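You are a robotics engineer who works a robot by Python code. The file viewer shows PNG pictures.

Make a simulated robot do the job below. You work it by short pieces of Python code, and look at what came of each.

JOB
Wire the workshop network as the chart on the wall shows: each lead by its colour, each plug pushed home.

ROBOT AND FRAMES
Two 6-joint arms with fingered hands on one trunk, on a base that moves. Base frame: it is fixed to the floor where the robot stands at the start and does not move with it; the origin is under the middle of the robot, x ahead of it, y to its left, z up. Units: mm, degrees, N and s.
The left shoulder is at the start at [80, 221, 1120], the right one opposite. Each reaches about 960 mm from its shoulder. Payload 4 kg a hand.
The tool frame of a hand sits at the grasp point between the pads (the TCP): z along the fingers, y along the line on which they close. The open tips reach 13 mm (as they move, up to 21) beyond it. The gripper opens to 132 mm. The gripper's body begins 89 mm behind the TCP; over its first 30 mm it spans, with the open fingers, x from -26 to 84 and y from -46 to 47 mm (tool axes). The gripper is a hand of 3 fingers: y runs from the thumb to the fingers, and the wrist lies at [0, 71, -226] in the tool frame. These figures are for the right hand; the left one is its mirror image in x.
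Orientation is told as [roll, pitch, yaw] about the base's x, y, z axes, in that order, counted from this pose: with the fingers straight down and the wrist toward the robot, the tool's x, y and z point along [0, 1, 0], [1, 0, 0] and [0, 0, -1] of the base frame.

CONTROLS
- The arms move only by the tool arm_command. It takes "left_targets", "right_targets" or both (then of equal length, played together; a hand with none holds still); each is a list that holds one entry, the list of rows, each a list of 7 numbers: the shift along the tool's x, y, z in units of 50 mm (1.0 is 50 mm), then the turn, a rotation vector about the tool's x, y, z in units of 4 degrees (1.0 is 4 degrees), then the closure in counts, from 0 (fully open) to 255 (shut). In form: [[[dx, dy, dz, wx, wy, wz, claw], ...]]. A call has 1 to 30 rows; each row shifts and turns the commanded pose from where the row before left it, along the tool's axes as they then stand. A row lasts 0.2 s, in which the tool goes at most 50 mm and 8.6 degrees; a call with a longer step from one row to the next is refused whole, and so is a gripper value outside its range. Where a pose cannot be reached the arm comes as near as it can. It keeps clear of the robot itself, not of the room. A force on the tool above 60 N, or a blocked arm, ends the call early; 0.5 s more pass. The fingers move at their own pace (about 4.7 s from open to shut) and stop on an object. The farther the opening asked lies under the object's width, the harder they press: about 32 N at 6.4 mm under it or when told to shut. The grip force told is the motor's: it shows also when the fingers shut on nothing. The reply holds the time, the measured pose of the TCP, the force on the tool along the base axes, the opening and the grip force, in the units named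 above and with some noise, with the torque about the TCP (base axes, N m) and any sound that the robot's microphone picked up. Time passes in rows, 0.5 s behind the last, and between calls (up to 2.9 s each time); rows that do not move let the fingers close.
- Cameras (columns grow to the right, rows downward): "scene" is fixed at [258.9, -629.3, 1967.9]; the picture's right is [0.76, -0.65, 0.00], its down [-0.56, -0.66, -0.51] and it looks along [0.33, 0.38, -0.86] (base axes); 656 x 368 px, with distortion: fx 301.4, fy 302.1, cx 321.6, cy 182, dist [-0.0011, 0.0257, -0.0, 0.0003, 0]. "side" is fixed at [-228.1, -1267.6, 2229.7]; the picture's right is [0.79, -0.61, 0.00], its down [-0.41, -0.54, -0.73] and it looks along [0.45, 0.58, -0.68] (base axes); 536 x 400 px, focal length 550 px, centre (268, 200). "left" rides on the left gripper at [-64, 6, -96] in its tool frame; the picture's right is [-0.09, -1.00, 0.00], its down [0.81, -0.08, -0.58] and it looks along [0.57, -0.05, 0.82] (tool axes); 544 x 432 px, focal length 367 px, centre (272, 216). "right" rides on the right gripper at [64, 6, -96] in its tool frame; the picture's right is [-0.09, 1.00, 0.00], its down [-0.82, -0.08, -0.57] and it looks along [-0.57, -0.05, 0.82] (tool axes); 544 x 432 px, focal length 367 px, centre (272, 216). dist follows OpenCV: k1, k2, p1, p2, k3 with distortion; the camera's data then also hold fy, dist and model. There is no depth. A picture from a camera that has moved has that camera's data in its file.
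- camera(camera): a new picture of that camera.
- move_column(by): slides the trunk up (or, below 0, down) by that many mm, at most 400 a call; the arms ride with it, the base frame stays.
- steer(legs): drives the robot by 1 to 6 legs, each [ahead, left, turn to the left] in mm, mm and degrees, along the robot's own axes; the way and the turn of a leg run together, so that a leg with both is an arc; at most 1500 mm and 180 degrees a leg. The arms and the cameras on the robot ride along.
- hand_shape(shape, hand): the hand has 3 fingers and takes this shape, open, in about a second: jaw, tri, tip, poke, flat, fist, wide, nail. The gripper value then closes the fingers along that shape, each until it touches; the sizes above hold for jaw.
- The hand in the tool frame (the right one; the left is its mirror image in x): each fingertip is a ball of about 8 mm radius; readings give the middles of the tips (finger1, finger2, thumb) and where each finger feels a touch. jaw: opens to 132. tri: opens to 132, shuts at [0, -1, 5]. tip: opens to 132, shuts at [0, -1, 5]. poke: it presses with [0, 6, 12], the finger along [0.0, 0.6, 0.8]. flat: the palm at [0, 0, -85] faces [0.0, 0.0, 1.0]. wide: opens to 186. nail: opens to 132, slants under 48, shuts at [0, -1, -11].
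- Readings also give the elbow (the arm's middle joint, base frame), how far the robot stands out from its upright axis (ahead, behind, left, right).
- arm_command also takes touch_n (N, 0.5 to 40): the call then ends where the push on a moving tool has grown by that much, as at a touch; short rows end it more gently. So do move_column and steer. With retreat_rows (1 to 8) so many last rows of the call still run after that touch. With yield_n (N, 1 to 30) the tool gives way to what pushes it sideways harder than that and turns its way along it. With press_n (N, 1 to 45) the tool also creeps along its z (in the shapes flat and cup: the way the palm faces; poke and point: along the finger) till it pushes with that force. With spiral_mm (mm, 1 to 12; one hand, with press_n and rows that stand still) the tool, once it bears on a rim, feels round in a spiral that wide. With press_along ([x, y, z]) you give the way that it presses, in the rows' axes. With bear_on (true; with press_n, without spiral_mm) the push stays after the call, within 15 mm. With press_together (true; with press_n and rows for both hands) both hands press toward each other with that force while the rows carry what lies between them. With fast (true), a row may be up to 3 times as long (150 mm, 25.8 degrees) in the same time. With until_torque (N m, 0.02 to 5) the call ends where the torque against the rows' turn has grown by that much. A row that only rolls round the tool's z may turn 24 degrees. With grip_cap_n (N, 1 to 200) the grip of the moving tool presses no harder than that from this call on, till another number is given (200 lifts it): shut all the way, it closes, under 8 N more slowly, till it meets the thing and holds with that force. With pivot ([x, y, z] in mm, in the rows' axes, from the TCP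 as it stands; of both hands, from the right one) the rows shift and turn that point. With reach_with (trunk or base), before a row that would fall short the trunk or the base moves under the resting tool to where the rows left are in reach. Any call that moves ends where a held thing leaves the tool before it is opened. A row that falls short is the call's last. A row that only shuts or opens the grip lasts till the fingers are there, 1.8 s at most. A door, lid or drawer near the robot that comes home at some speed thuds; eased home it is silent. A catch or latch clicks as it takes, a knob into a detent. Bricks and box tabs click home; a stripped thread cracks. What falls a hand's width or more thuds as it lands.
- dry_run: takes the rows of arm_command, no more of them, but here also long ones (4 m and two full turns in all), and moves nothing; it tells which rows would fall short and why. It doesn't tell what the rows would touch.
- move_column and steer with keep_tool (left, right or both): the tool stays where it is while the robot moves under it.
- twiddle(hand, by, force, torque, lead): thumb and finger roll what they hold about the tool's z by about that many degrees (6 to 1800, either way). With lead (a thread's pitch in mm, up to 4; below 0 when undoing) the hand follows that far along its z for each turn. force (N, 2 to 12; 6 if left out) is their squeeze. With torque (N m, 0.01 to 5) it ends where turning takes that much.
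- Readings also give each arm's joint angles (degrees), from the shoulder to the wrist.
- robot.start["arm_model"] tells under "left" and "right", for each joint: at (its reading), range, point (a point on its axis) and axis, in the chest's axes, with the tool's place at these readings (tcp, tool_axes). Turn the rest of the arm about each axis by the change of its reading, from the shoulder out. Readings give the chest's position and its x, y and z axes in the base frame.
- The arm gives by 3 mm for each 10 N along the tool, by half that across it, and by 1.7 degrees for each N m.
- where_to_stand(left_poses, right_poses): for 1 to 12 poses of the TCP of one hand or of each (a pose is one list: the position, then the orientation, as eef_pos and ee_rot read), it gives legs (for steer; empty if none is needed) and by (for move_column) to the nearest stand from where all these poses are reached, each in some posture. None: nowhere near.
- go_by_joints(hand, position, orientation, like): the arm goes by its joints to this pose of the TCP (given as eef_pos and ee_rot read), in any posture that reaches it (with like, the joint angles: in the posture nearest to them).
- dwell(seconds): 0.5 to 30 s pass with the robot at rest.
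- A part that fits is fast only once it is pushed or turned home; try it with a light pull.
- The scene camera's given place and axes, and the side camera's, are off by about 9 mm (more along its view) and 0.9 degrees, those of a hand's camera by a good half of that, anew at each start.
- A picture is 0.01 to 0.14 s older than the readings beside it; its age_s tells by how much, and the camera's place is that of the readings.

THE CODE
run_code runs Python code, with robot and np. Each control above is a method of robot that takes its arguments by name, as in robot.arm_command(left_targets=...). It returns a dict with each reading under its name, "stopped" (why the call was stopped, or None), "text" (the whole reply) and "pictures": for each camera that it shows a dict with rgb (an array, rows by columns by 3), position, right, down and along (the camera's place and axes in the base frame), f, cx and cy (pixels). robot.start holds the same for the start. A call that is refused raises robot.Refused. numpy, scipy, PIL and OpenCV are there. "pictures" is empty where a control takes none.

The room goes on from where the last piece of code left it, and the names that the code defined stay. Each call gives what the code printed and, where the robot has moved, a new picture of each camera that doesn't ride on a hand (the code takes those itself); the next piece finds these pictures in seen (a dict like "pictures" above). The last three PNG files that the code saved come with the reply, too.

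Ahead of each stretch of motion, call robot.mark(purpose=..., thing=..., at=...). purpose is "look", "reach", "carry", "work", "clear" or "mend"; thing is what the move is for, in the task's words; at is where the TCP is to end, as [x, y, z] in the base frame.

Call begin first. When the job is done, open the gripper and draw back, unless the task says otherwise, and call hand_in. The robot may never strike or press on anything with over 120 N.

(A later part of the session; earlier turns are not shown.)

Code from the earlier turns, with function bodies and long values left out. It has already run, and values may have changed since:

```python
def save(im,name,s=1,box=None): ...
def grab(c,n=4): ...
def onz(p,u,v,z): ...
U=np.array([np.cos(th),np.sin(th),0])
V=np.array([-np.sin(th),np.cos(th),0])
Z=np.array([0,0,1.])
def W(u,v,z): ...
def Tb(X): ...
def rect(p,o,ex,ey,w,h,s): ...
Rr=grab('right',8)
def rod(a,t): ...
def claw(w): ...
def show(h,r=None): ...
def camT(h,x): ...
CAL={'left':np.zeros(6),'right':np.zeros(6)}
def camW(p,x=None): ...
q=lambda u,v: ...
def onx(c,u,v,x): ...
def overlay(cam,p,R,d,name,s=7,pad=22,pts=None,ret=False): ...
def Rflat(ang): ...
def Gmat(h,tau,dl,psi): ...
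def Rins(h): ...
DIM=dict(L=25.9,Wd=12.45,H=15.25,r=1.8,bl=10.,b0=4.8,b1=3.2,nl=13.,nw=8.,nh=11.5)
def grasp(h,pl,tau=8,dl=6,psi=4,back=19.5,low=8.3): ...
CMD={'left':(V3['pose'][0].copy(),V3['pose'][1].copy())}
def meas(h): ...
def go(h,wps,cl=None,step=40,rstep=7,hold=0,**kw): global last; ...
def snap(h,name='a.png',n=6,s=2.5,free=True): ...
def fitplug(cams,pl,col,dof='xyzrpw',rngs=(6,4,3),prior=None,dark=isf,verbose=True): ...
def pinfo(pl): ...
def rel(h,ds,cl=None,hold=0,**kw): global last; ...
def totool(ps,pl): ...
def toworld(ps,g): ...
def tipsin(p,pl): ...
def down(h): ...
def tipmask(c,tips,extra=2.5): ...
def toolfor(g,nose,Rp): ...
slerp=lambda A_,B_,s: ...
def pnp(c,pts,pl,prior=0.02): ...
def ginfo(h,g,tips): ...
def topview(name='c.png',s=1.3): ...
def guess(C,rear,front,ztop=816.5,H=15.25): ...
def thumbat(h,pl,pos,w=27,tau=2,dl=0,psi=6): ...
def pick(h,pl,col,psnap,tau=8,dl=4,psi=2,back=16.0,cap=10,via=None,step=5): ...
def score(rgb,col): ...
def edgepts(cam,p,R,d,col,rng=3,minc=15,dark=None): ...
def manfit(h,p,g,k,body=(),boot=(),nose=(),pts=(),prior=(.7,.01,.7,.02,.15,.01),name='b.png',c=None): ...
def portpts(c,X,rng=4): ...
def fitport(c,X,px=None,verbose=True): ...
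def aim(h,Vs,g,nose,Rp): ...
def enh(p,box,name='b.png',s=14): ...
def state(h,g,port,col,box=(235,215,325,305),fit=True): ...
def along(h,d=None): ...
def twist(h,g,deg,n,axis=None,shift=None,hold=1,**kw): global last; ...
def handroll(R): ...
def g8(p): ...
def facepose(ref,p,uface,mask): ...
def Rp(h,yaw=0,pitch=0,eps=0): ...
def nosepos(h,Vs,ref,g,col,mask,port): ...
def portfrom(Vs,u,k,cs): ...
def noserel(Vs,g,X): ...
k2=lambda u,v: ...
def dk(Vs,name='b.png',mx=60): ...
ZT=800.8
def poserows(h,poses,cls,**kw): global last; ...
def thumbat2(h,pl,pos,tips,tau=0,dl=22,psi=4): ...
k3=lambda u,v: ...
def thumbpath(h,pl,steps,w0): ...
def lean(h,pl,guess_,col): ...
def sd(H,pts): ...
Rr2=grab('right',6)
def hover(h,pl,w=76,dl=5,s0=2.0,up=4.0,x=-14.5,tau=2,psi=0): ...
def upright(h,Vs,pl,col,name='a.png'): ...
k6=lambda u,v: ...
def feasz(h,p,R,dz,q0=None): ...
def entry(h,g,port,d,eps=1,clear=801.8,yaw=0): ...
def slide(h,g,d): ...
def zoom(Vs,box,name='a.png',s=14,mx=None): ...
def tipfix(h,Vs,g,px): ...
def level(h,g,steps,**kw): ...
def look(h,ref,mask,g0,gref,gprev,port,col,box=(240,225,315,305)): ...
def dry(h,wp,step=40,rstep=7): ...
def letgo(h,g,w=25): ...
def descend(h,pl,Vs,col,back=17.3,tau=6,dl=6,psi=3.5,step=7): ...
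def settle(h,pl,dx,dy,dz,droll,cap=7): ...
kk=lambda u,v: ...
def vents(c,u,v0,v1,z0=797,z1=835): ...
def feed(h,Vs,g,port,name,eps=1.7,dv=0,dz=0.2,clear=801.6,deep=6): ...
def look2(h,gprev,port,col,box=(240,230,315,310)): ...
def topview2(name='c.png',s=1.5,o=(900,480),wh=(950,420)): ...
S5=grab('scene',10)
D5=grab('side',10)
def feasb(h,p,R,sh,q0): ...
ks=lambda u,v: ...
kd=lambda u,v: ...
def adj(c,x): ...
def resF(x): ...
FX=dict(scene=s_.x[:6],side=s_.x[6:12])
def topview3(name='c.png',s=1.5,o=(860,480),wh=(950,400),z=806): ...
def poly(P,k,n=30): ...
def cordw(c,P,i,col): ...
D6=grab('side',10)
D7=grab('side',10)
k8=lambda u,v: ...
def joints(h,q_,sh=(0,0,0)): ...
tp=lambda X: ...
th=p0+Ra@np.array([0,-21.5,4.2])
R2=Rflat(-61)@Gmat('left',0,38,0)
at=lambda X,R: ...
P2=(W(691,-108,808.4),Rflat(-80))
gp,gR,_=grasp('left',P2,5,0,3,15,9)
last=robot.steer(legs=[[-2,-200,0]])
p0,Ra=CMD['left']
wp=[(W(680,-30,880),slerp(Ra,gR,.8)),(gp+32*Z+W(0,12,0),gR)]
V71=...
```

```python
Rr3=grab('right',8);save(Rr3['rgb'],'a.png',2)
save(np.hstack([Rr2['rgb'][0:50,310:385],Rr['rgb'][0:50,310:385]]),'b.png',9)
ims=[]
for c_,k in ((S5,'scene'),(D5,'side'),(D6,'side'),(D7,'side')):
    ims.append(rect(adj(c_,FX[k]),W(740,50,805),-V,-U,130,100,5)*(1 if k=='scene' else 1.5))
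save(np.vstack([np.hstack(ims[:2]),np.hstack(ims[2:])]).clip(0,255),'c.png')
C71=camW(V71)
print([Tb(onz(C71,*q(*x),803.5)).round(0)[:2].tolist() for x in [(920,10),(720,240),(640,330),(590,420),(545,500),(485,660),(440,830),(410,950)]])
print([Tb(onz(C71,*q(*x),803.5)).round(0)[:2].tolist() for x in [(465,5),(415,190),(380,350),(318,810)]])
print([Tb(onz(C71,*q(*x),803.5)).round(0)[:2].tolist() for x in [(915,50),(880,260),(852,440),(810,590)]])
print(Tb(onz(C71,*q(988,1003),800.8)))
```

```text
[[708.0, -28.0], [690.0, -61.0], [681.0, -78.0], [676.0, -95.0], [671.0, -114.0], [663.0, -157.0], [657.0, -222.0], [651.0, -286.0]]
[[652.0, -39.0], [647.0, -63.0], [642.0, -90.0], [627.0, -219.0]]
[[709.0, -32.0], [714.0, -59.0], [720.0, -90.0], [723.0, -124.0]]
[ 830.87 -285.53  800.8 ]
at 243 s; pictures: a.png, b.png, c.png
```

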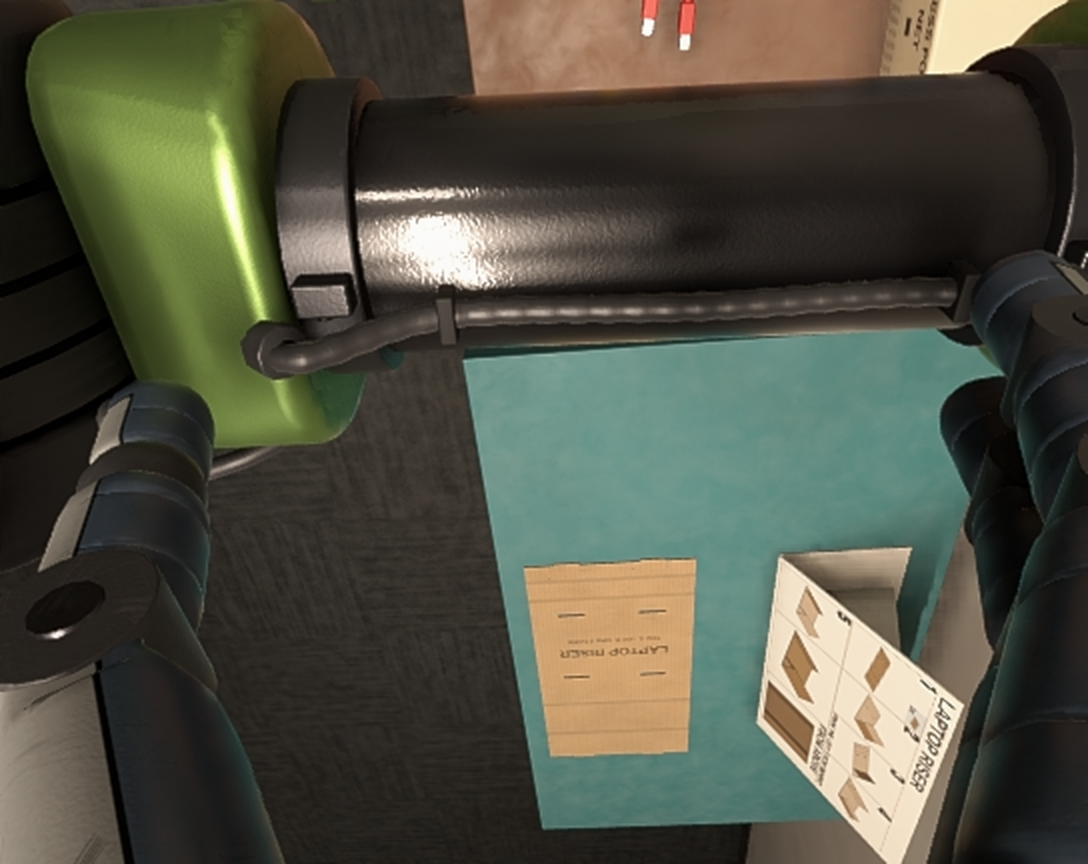

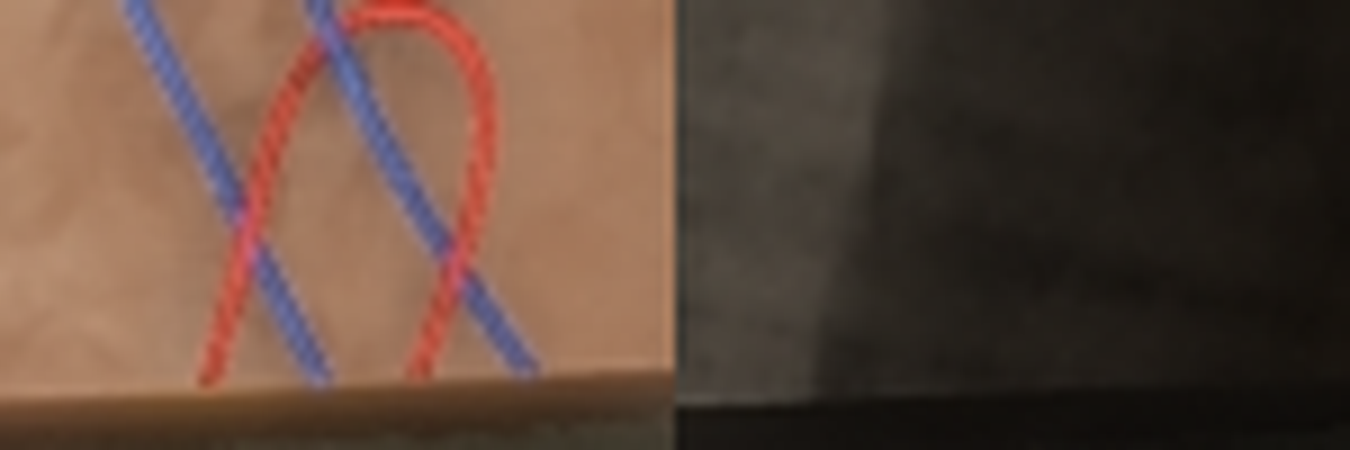

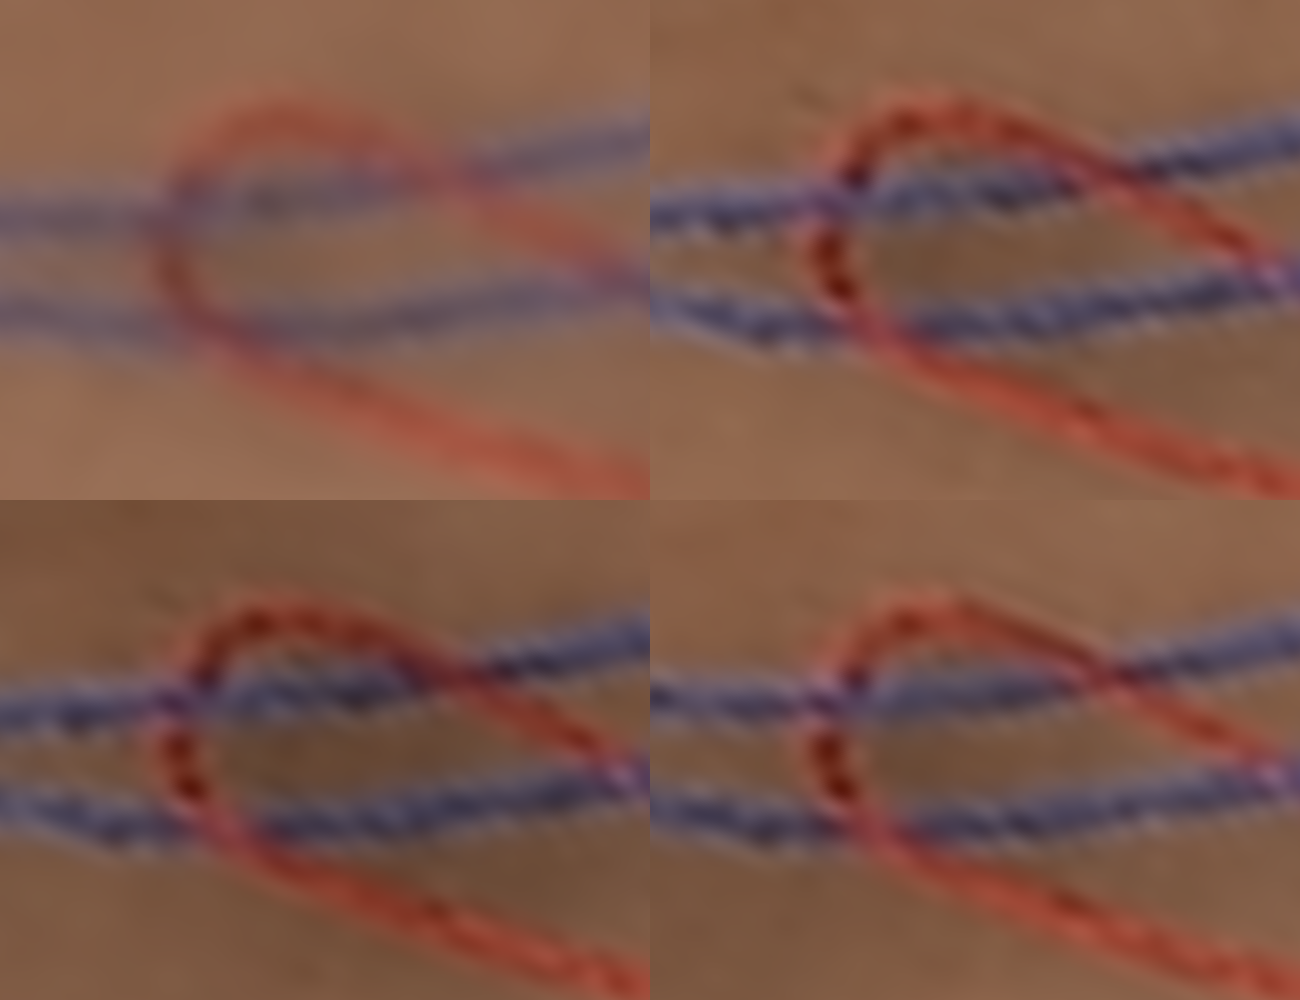

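```python
p1_,p2_=upright('left',V71,guess(C71,(670,425),(670,547)),'blue')
P2=(np.r_[((p1_[0]+p2_[0])/2)[:2],ZT+7.6],p2_[1])
gp,gR,tt=grasp('left',P2,0,-4,0,13,12.2);print(tt);gp=gp+CMD['left'][0]-V71['pose'][0]
if np.linalg.norm(p1_[0]-p2_[0])<5:
    go('left',[(gp+3*Z,gR)],cl=claw(20),step=9)
    rel('left',[-1*Z]*4,touch_n=2.2);print(last.get('left_touch'))
    V72=snap('left',None,free=False);Pq,E=fitplug([camW(V72)],P2,'blue','xyzrw',dark=tipmask(camT('left',CAL['left']),V72['tips']));pinfo(Pq);print(tipsin(V72,Pq),tipsin(V72,P2))
    overlay(camW(V72),*Pq,DIM,'b.png',pts=E[0],pad=50,s=5)
```

```text
guess len 23.8 ang -78.7
fit xyzw [ 0.59 -0.08 -0.52 -0.  ] res 0.21 [140]
plug front [ 693.03 -110.42  809.4 ] ang -78.6 pitch 0.0 roll 0.0
[[-45.0, 18.2, -32.1], [-19.7, 18.9, -34.7], [-28.9, -22.6, -34.6]]
fit xyw [0.78 0.02 0.05] res 0.30 [138]
plug front [ 693.15 -111.18  808.4 ] ang -78.7 pitch 0.0 roll 0.0
[[-45.8, 18.2, -33.1], [-20.5, 18.8, -35.7], [-29.7, -22.6, -35.6]]
crop 230 110 7
[[-25.2   14.59  -4.57]
 [ -0.8   14.59  -4.57]
 [-13.   -14.59  -3.24]]
t 244.5 stop None | uvz [690.17 -96.28 818.6 ] ang -78.4 tilt 0.1 roll 4.2 F [-0.06  0.19 -0.5 ] w 19.1 g 0.0
   meas-cmd [ 0.64  1.71 -0.3 ] [-0.16  0.17  0.28]
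t 245.7 stop None | uvz [689.97 -98.84 817.  ] ang -78.5 tilt 0.1 roll 4.1 F [0.66 0.61 1.1 ] w 19.2 g 0.1
   meas-cmd [0.57 0.   0.86]
[None, None, [-1.0, -21.0, 14.7]]
fit xyzrw [-0.45 -1.04 -1.26 -0.03 -0.19] res 0.31 [188]
plug front [ 694.07 -110.14  809.66] ang -78.5 pitch -0.0 roll 0.0
[[-24.5  18.8  -2.4]
 [  0.4  19.5  -3.9]
 [-12.6 -18.2  -1.4]] [[-24.9  17.7  -3.6]
 [ -0.   18.4  -5.1]
 [-13.1 -19.2  -2.6]]
crop 202 71 5
at 246 s; pictures: scene, side, a.png, b.png
```

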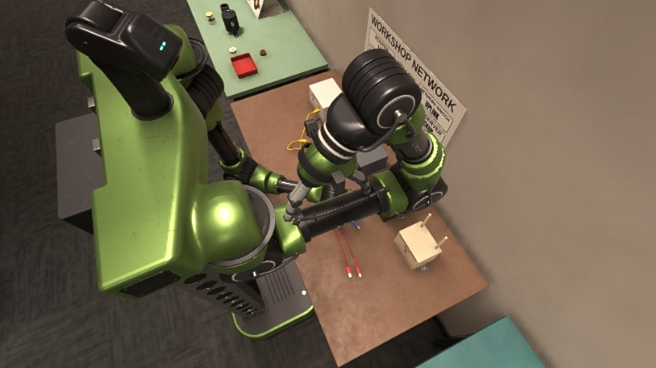

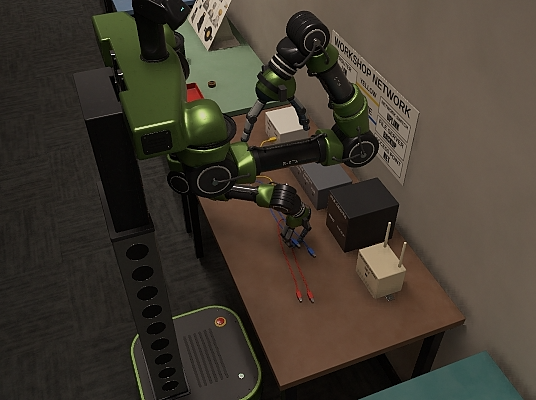

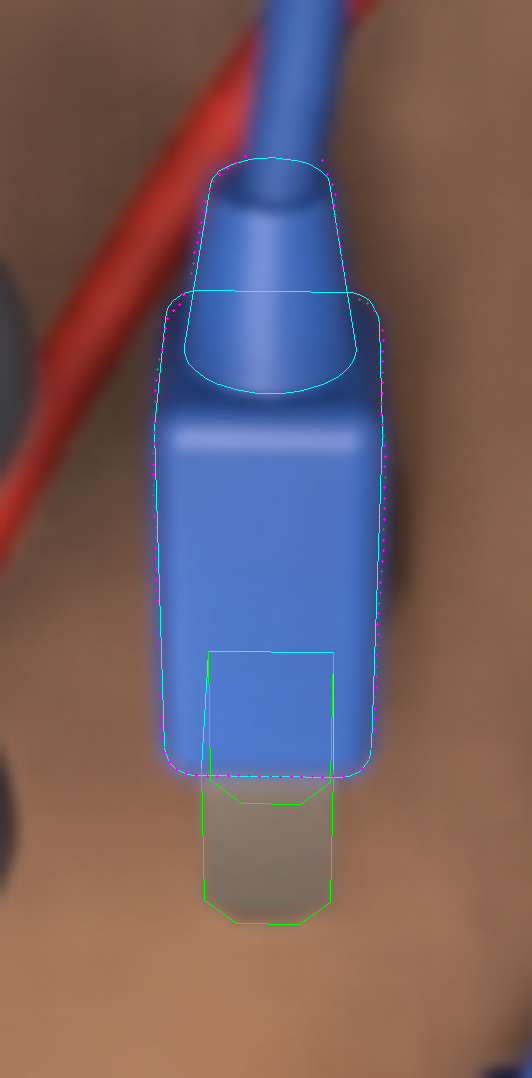

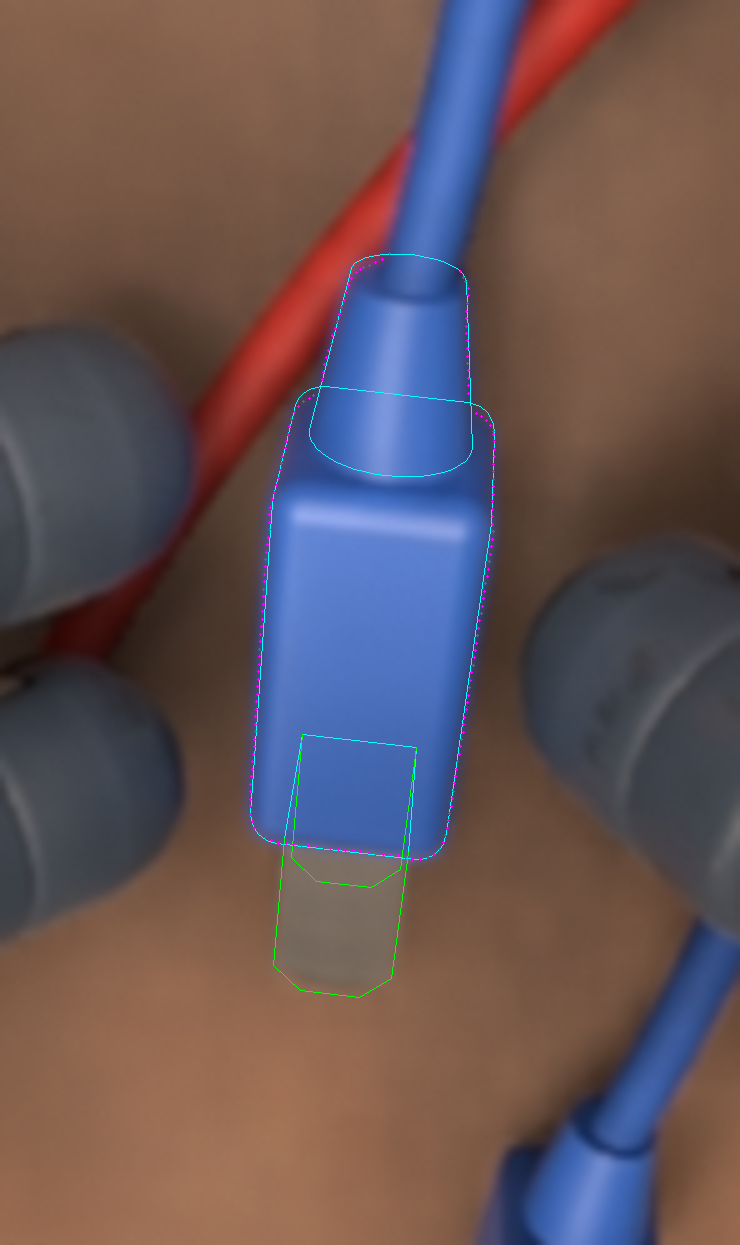

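```python
V73=settle('left',P2,-1.5,0,-0.2,0,cap=6)
p0,Ra=CMD['left'];dR=rod(Z,np.radians(-19));fr=P2[0]+CMD['left'][0]-V73['pose'][0];pt=fr+W(-36,0.5,0)+dR@(p0-fr)
robot.mark(purpose='carry',thing='blue lead: lift its plug off the red lead',at=[float(x) for x in pt])
if last.get('left_touch') and sum(t is not None for t in last['left_touch'])>=2:
    go('left',[(p0+W(-3,0,12),Ra),((p0+pt)/2+15*Z,slerp(Ra,dR@Ra,.6)),(pt+9*Z,dR@Ra),(pt+2.5*Z,dR@Ra)],step=9,rstep=6);print(last.get('left_touch'))
    V74=snap('left','a.png')
```

```text
t 247.3 stop None | uvz [689.46 -96.7  816.3 ] ang -78.5 tilt 0.1 roll 4.2 F [-0.11 -0.34  0.8 ] w 7.1 g 6.3
   meas-cmd [0.2  1.2  0.48]
[[-12.0, 12.0, 6.1], [12.4, 13.0, 5.5], [-0.3, -13.5, 3.8]] [[-11.2, 5.9, 5.0], [11.9, 5.9, 4.9], [0.5, -7.4, 4.9]]
t 249.3 stop None | uvz [659.32 -96.13 818.6 ] ang -97.6 tilt 0.0 roll 3.8 F [0.  0.  0.5] w 7.1 g 5.9
   meas-cmd [ 0.39  0.35 -0.06] [-0.08 -0.11  0.14]
[[-10.9, 5.9, 4.7], [12.2, 5.8, 4.5], [0.0, -7.4, 5.2]]
at 249 s; pictures: scene, side, a.png
```

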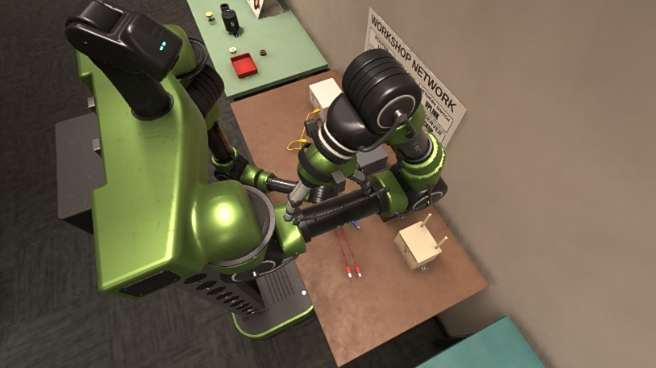

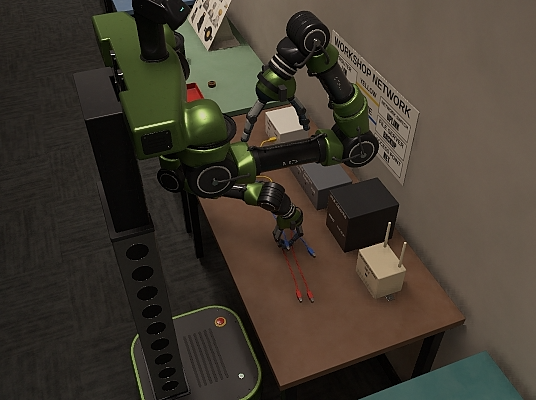

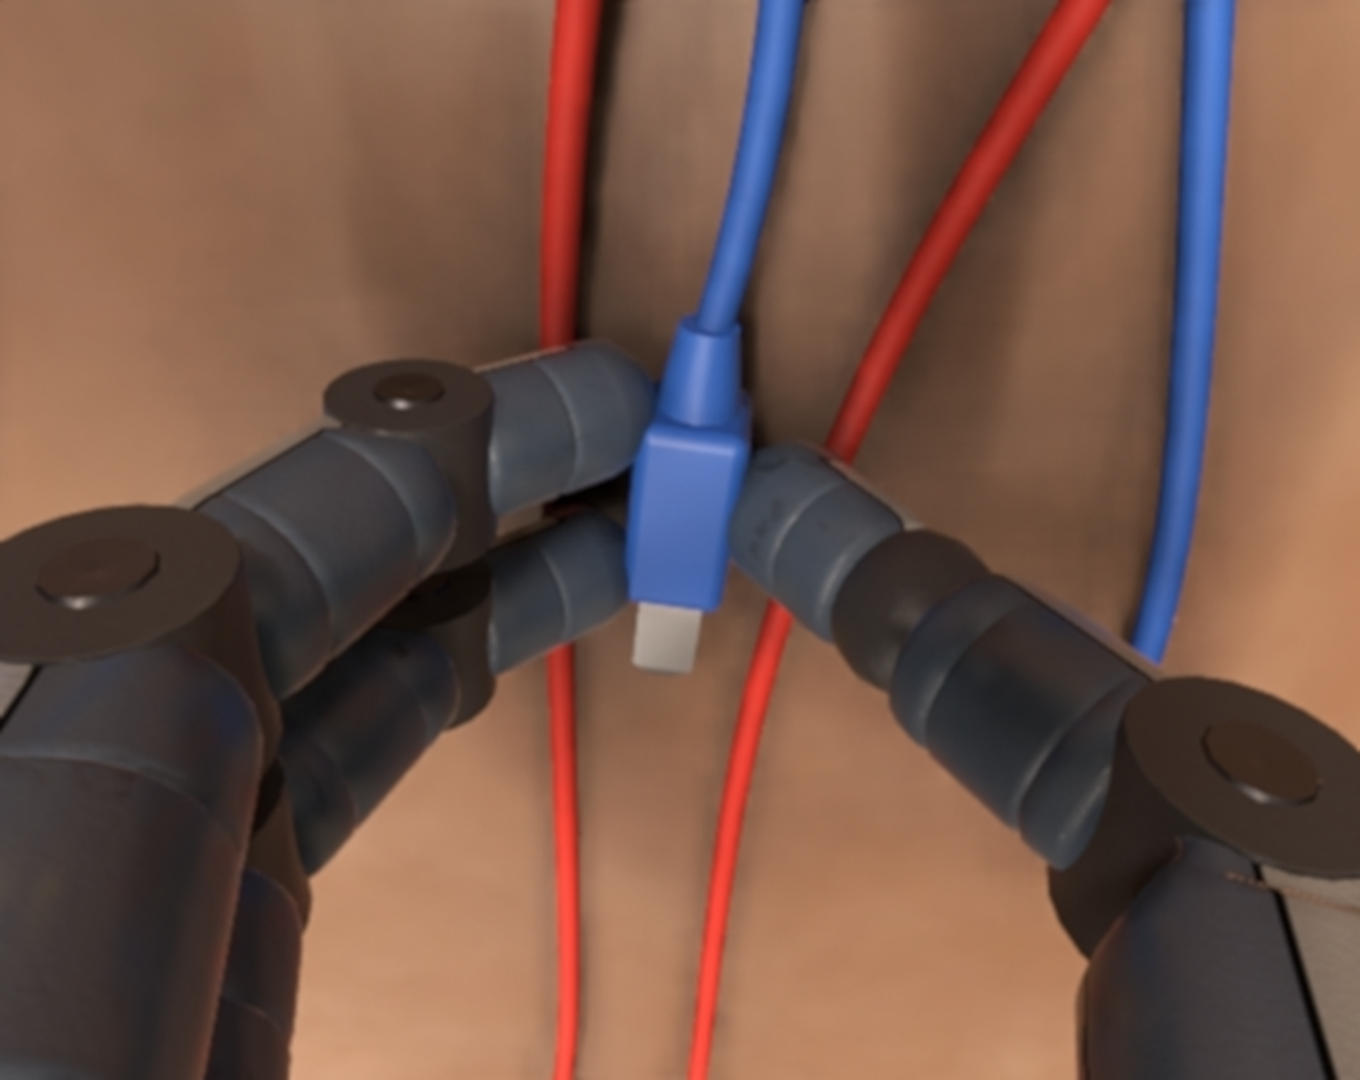

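```python
h='left'
Vs=snap(h,'a.png')
topview3()
save(grab('scene',6)['rgb'],'b.png',2)
show(h)
```

```text
t 249.3 stop None | uvz [659.32 -96.13 818.6 ] ang -97.6 tilt 0.0 roll 3.8 F [0.  0.  0.5] w 7.1 g 5.9
at 249 s; pictures: a.png, c.png, b.png
```

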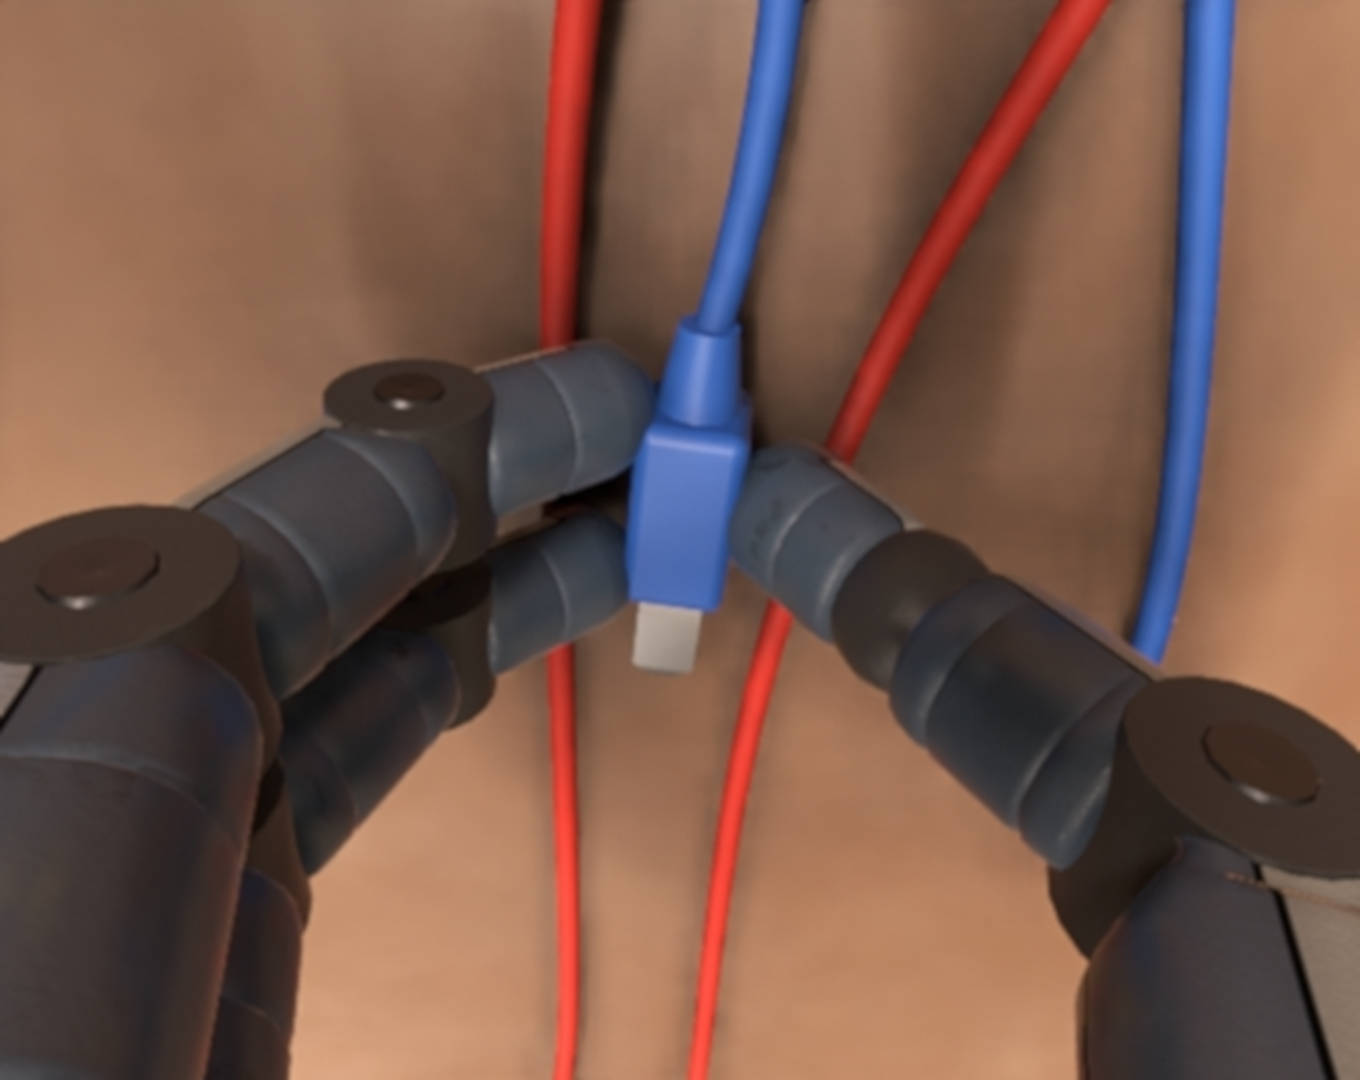

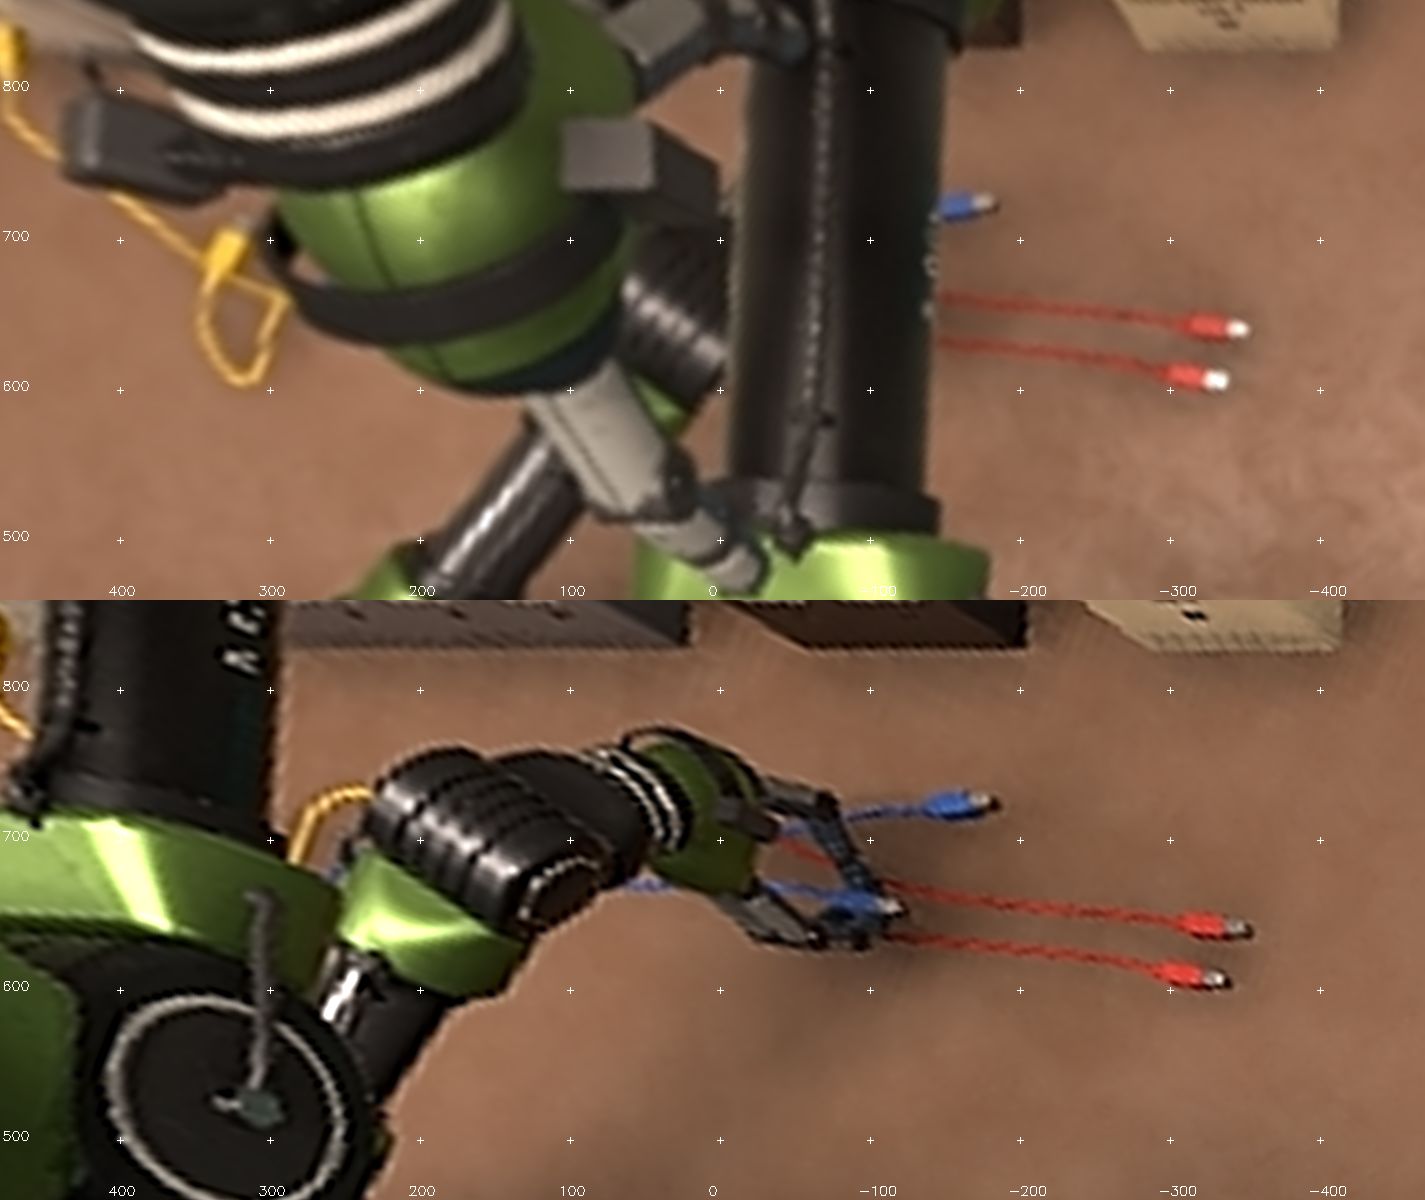

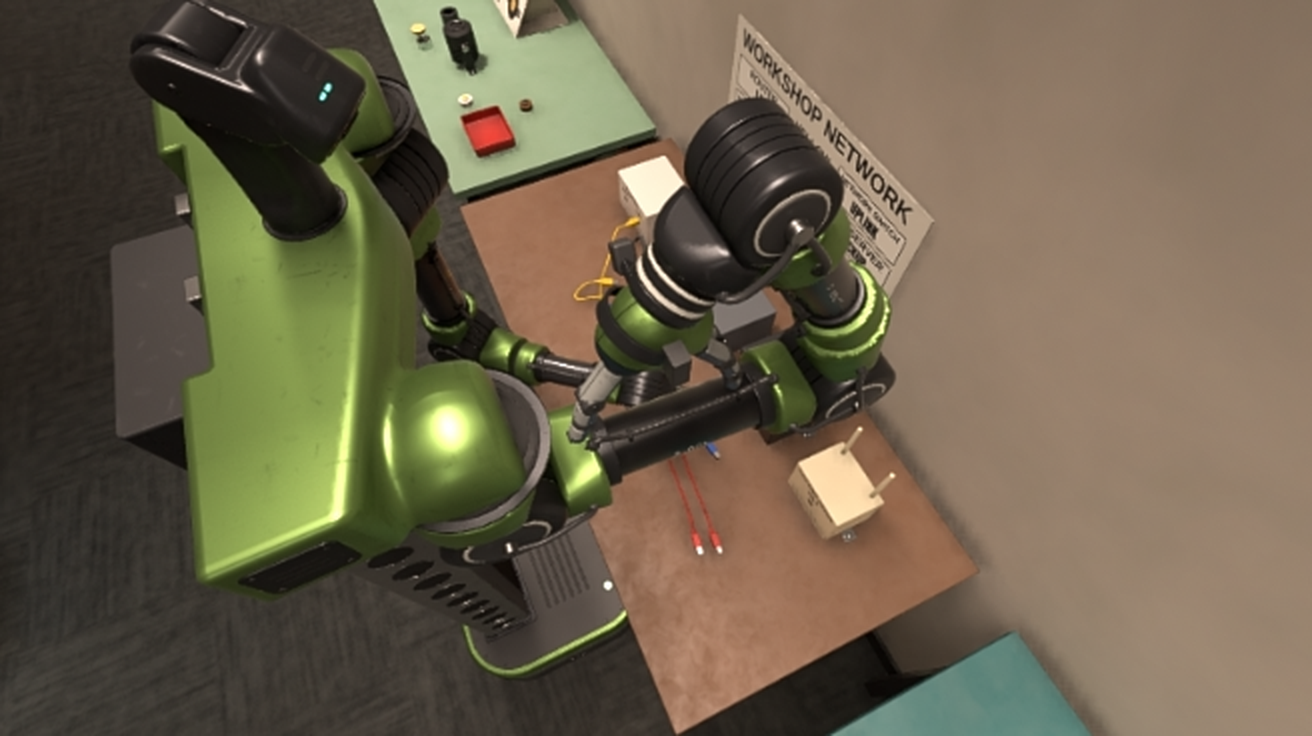

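```python
h='left'
plR1=(W(641,-339,ZT+7.6),Rflat(-93))
gp,gR,tt=grasp(h,plR1,5,-2,4,16.7,9);print(Tb(gp),tt)
robot.mark(purpose='clear',thing='blue lead',at=[float(x) for x in CMD[h][0]+25*Z])
rel(h,[-0.7*Z,0*Z,0*Z,0*Z],cl=claw(21))
robot.mark(purpose='reach',thing='red plug',at=[float(x) for x in gp])
p0,R0h=CMD[h]
wp=[(p0+22*Z,R0h),(p0+W(0,-50,45),R0h),(gp+W(0,50,42),gR),(gp+26*Z,gR)]
if dry(h,wp): go(h,wp,step=35)
Vs=snap(h,'a.png');topview3()
```

```text
[ 642.06 -320.88  815.23] [[-30.89  13.3   -1.38]
 [ -6.64  14.99  -3.5 ]
 [-16.7  -14.99  -2.12]]
t 251.2 stop None | uvz [658.63 -96.64 818.2 ] ang -97.5 tilt -0.0 roll 3.8 F [-0.22  0.04  0.3 ] w 19.9 g 0.0
   meas-cmd [ 0.66  0.22 -0.14]
7 every row is in reach
t 253.5 stop None | uvz [ 641.49 -319.95  841.2 ] ang -97.0 tilt 5.0 roll 2.1 F [-0.45  0.49  0.1 ] w 20.7 g 0.0
   meas-cmd [-1.02  0.67 -0.32] [ 0.01  0.12 -0.02]
at 254 s; pictures: scene, side, a.png, c.png
```

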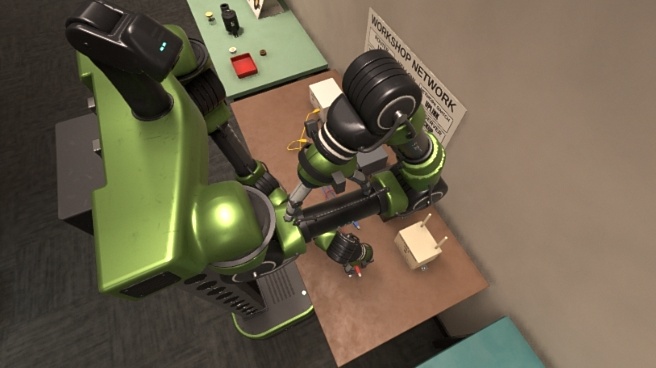

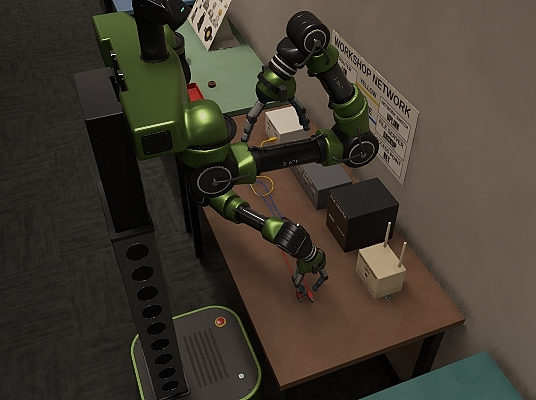

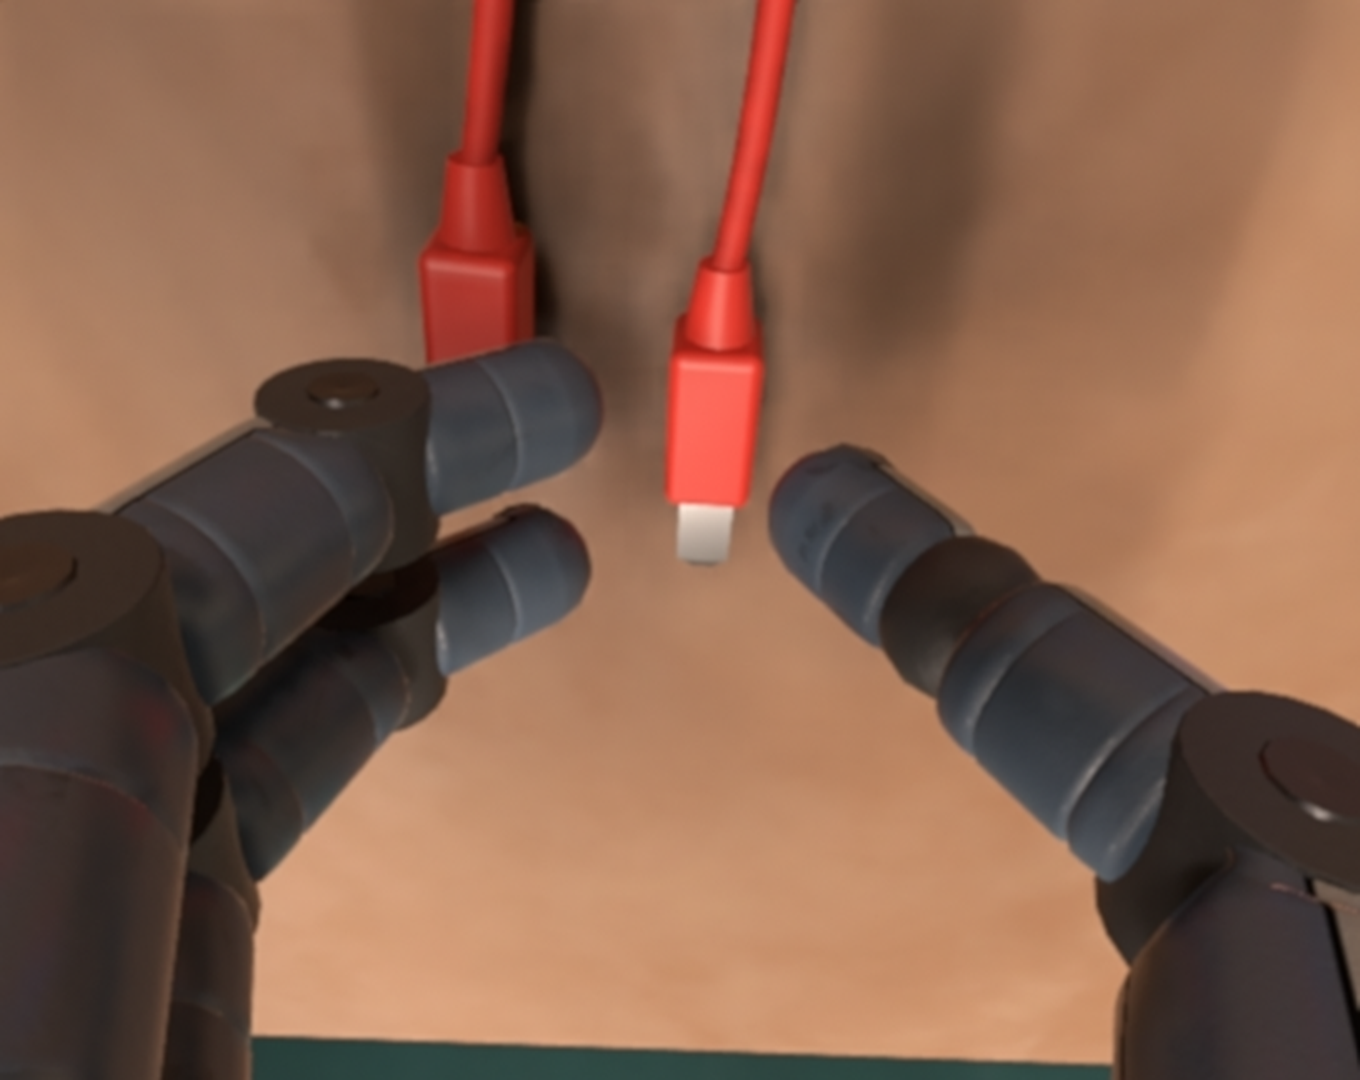

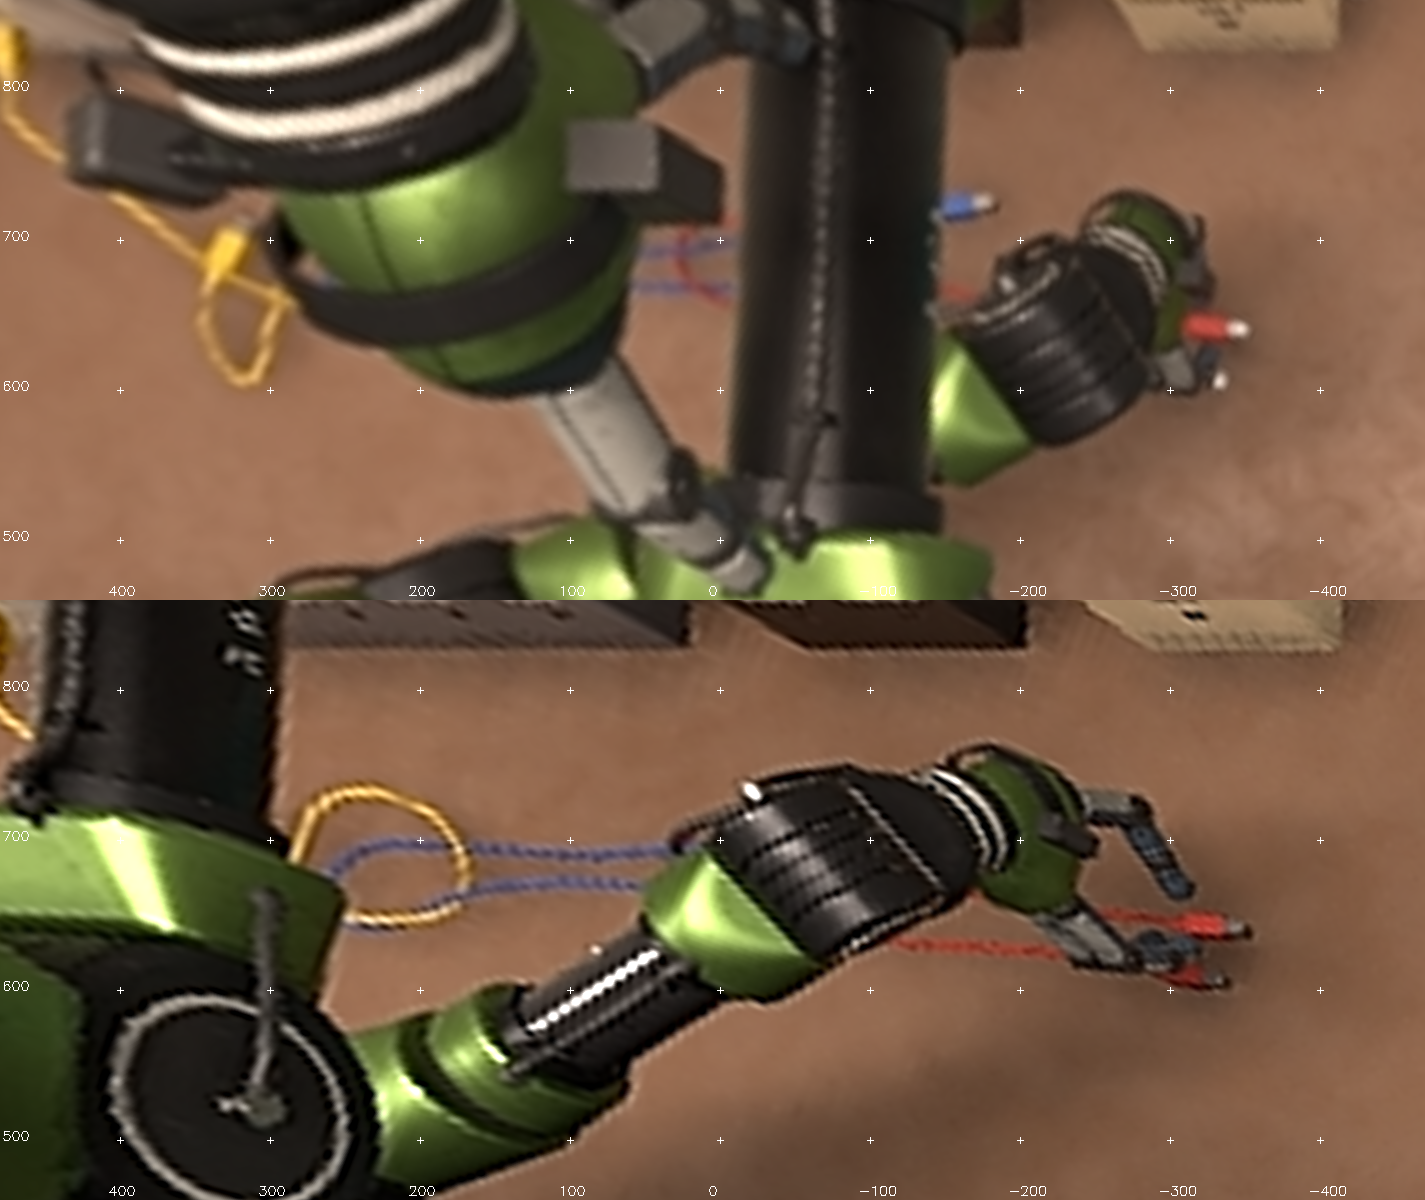

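```python
C=camW(Vs)
pa,pb=upright(h,Vs,guess(C,(715,358),(708,502)),'red','a.png')
g2=guess(C,(468,262),(476,420))
qa,qb=upright(h,Vs,g2,'red','b.png')
print(Vs['tips'])
cT=camT(h,CAL[h]);kn=onx(cT,*q(342,397),-21.0);print('finger knuckle',kn)
def boxdist(P,pl):
    x=(P-pl[0])@pl[1]
    def sdb(x,c,hs,r):
        d=np.abs(x-c)-(np.array(hs)-r);return np.linalg.norm(np.maximum(d,0),axis=-1)+np.minimum(d.max(-1),0)-r
    return np.minimum(sdb(x,[-12.95,0,0],[12.95,6.22,7.62],1.8),sdb(x,[6.45,0,0],[6.45,4,5.85],.3))
tips=np.array(Vs['tips'])
for dl in (0,-3,-6):
  for off in (0,-1.5,-3):
    gp,gR,tt=grasp(h,pb,5,dl,4,16.7,9+max(0,-dl-3)*.45);gp=gp+pb[1][:,1]*off
    out=[]
    for i in (0,1):
        L=np.linspace(tips[i],[tips[i][0],kn[1],kn[2]],12)@gR.T+gp
        out.append((round(boxdist(L,qb).min()-8,1),round(boxdist(L,pb).min()-8,1)))
    print(dl,off,out,tt[:,2])
```

```text
guess len 24.1 ang -93.5
fit xyzw [ 0.37 -0.07 -0.36  1.46] res 0.20 [159]
plug front [ 643.88 -336.72  809.23] ang -95.0 pitch 0.0 roll 0.0
[[-28.8, 21.5, -26.9], [-4.4, 23.0, -28.5], [-14.4, -16.1, -26.9]]
fit xyw [ 0.58 -0.03 -0.01] res 0.20 [157]
plug front [ 643.85 -337.3   808.4 ] ang -94.9 pitch 0.0 roll 0.0
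[[-29.4, 21.5, -27.8], [-4.9, 23.0, -29.3], [-14.9, -16.0, -27.7]]
crop 244 79 7
guess len 23.5 ang -98.0
fit xyzw [-0.48 -0.34 -3.29  0.33] res 0.19 [105]
plug front [ 611.67 -321.5   812.17] ang -98.3 pitch 0.0 roll 0.0
[[-17.1, -10.9, -24.0], [7.4, -10.8, -25.6], [-4.9, -49.3, -23.9]]
fit xyw [1.4  1.12 0.43] res 0.24 [84]
plug front [ 610.26 -322.71  808.4 ] ang -98.8 pitch 0.0 roll 0.0
[[-18.6, -12.0, -27.8], [5.9, -12.1, -29.3], [-6.7, -50.4, -27.7]]
crop 145 37 7
[[-12.6, 18.1, 4.5], [11.9, 18.7, 5.1], [0.4, -20.0, 4.3]]
finger knuckle [-21.    32.71 -14.17]
0 0 [(np.float64(-3.1), np.float64(5.0)), (np.float64(-1.1), np.float64(5.3))] [-1.38 -3.5  -3.14]
0 -1.5 [(np.float64(-1.9), np.float64(3.7)), (np.float64(-0.0), np.float64(3.8))] [-1.38 -3.5  -3.14]
0 -3 [(np.float64(-0.8), np.float64(2.5)), (np.float64(0.9), np.float64(2.3))] [-1.38 -3.5  -3.14]
-3 0 [(np.float64(-2.4), np.float64(5.1)), (np.float64(-0.7), np.float64(5.3))] [-1.38 -3.5  -1.61]
-3 -1.5 [(np.float64(-1.2), np.float64(3.8)), (np.float64(0.4), np.float64(3.8))] [-1.38 -3.5  -1.61]
-3 -3 [(np.float64(0.0), np.float64(2.6)), (np.float64(1.5), np.float64(2.3))] [-1.38 -3.5  -1.61]
-6 0 [(np.float64(-1.0), np.float64(5.1)), (np.float64(0.4), np.float64(5.3))] [-2.72 -4.85 -1.44]
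-6 -1.5 [(np.float64(0.2), np.float64(3.8)), (np.float64(1.6), np.float64(3.8))] [-2.72 -4.85 -1.44]
-6 -3 [(np.float64(1.5), np.float64(2.6)), (np.float64(2.7), np.float64(2.3))] [-2.72 -4.85 -1.44]
at 254 s; pictures: a.png, b.png
```

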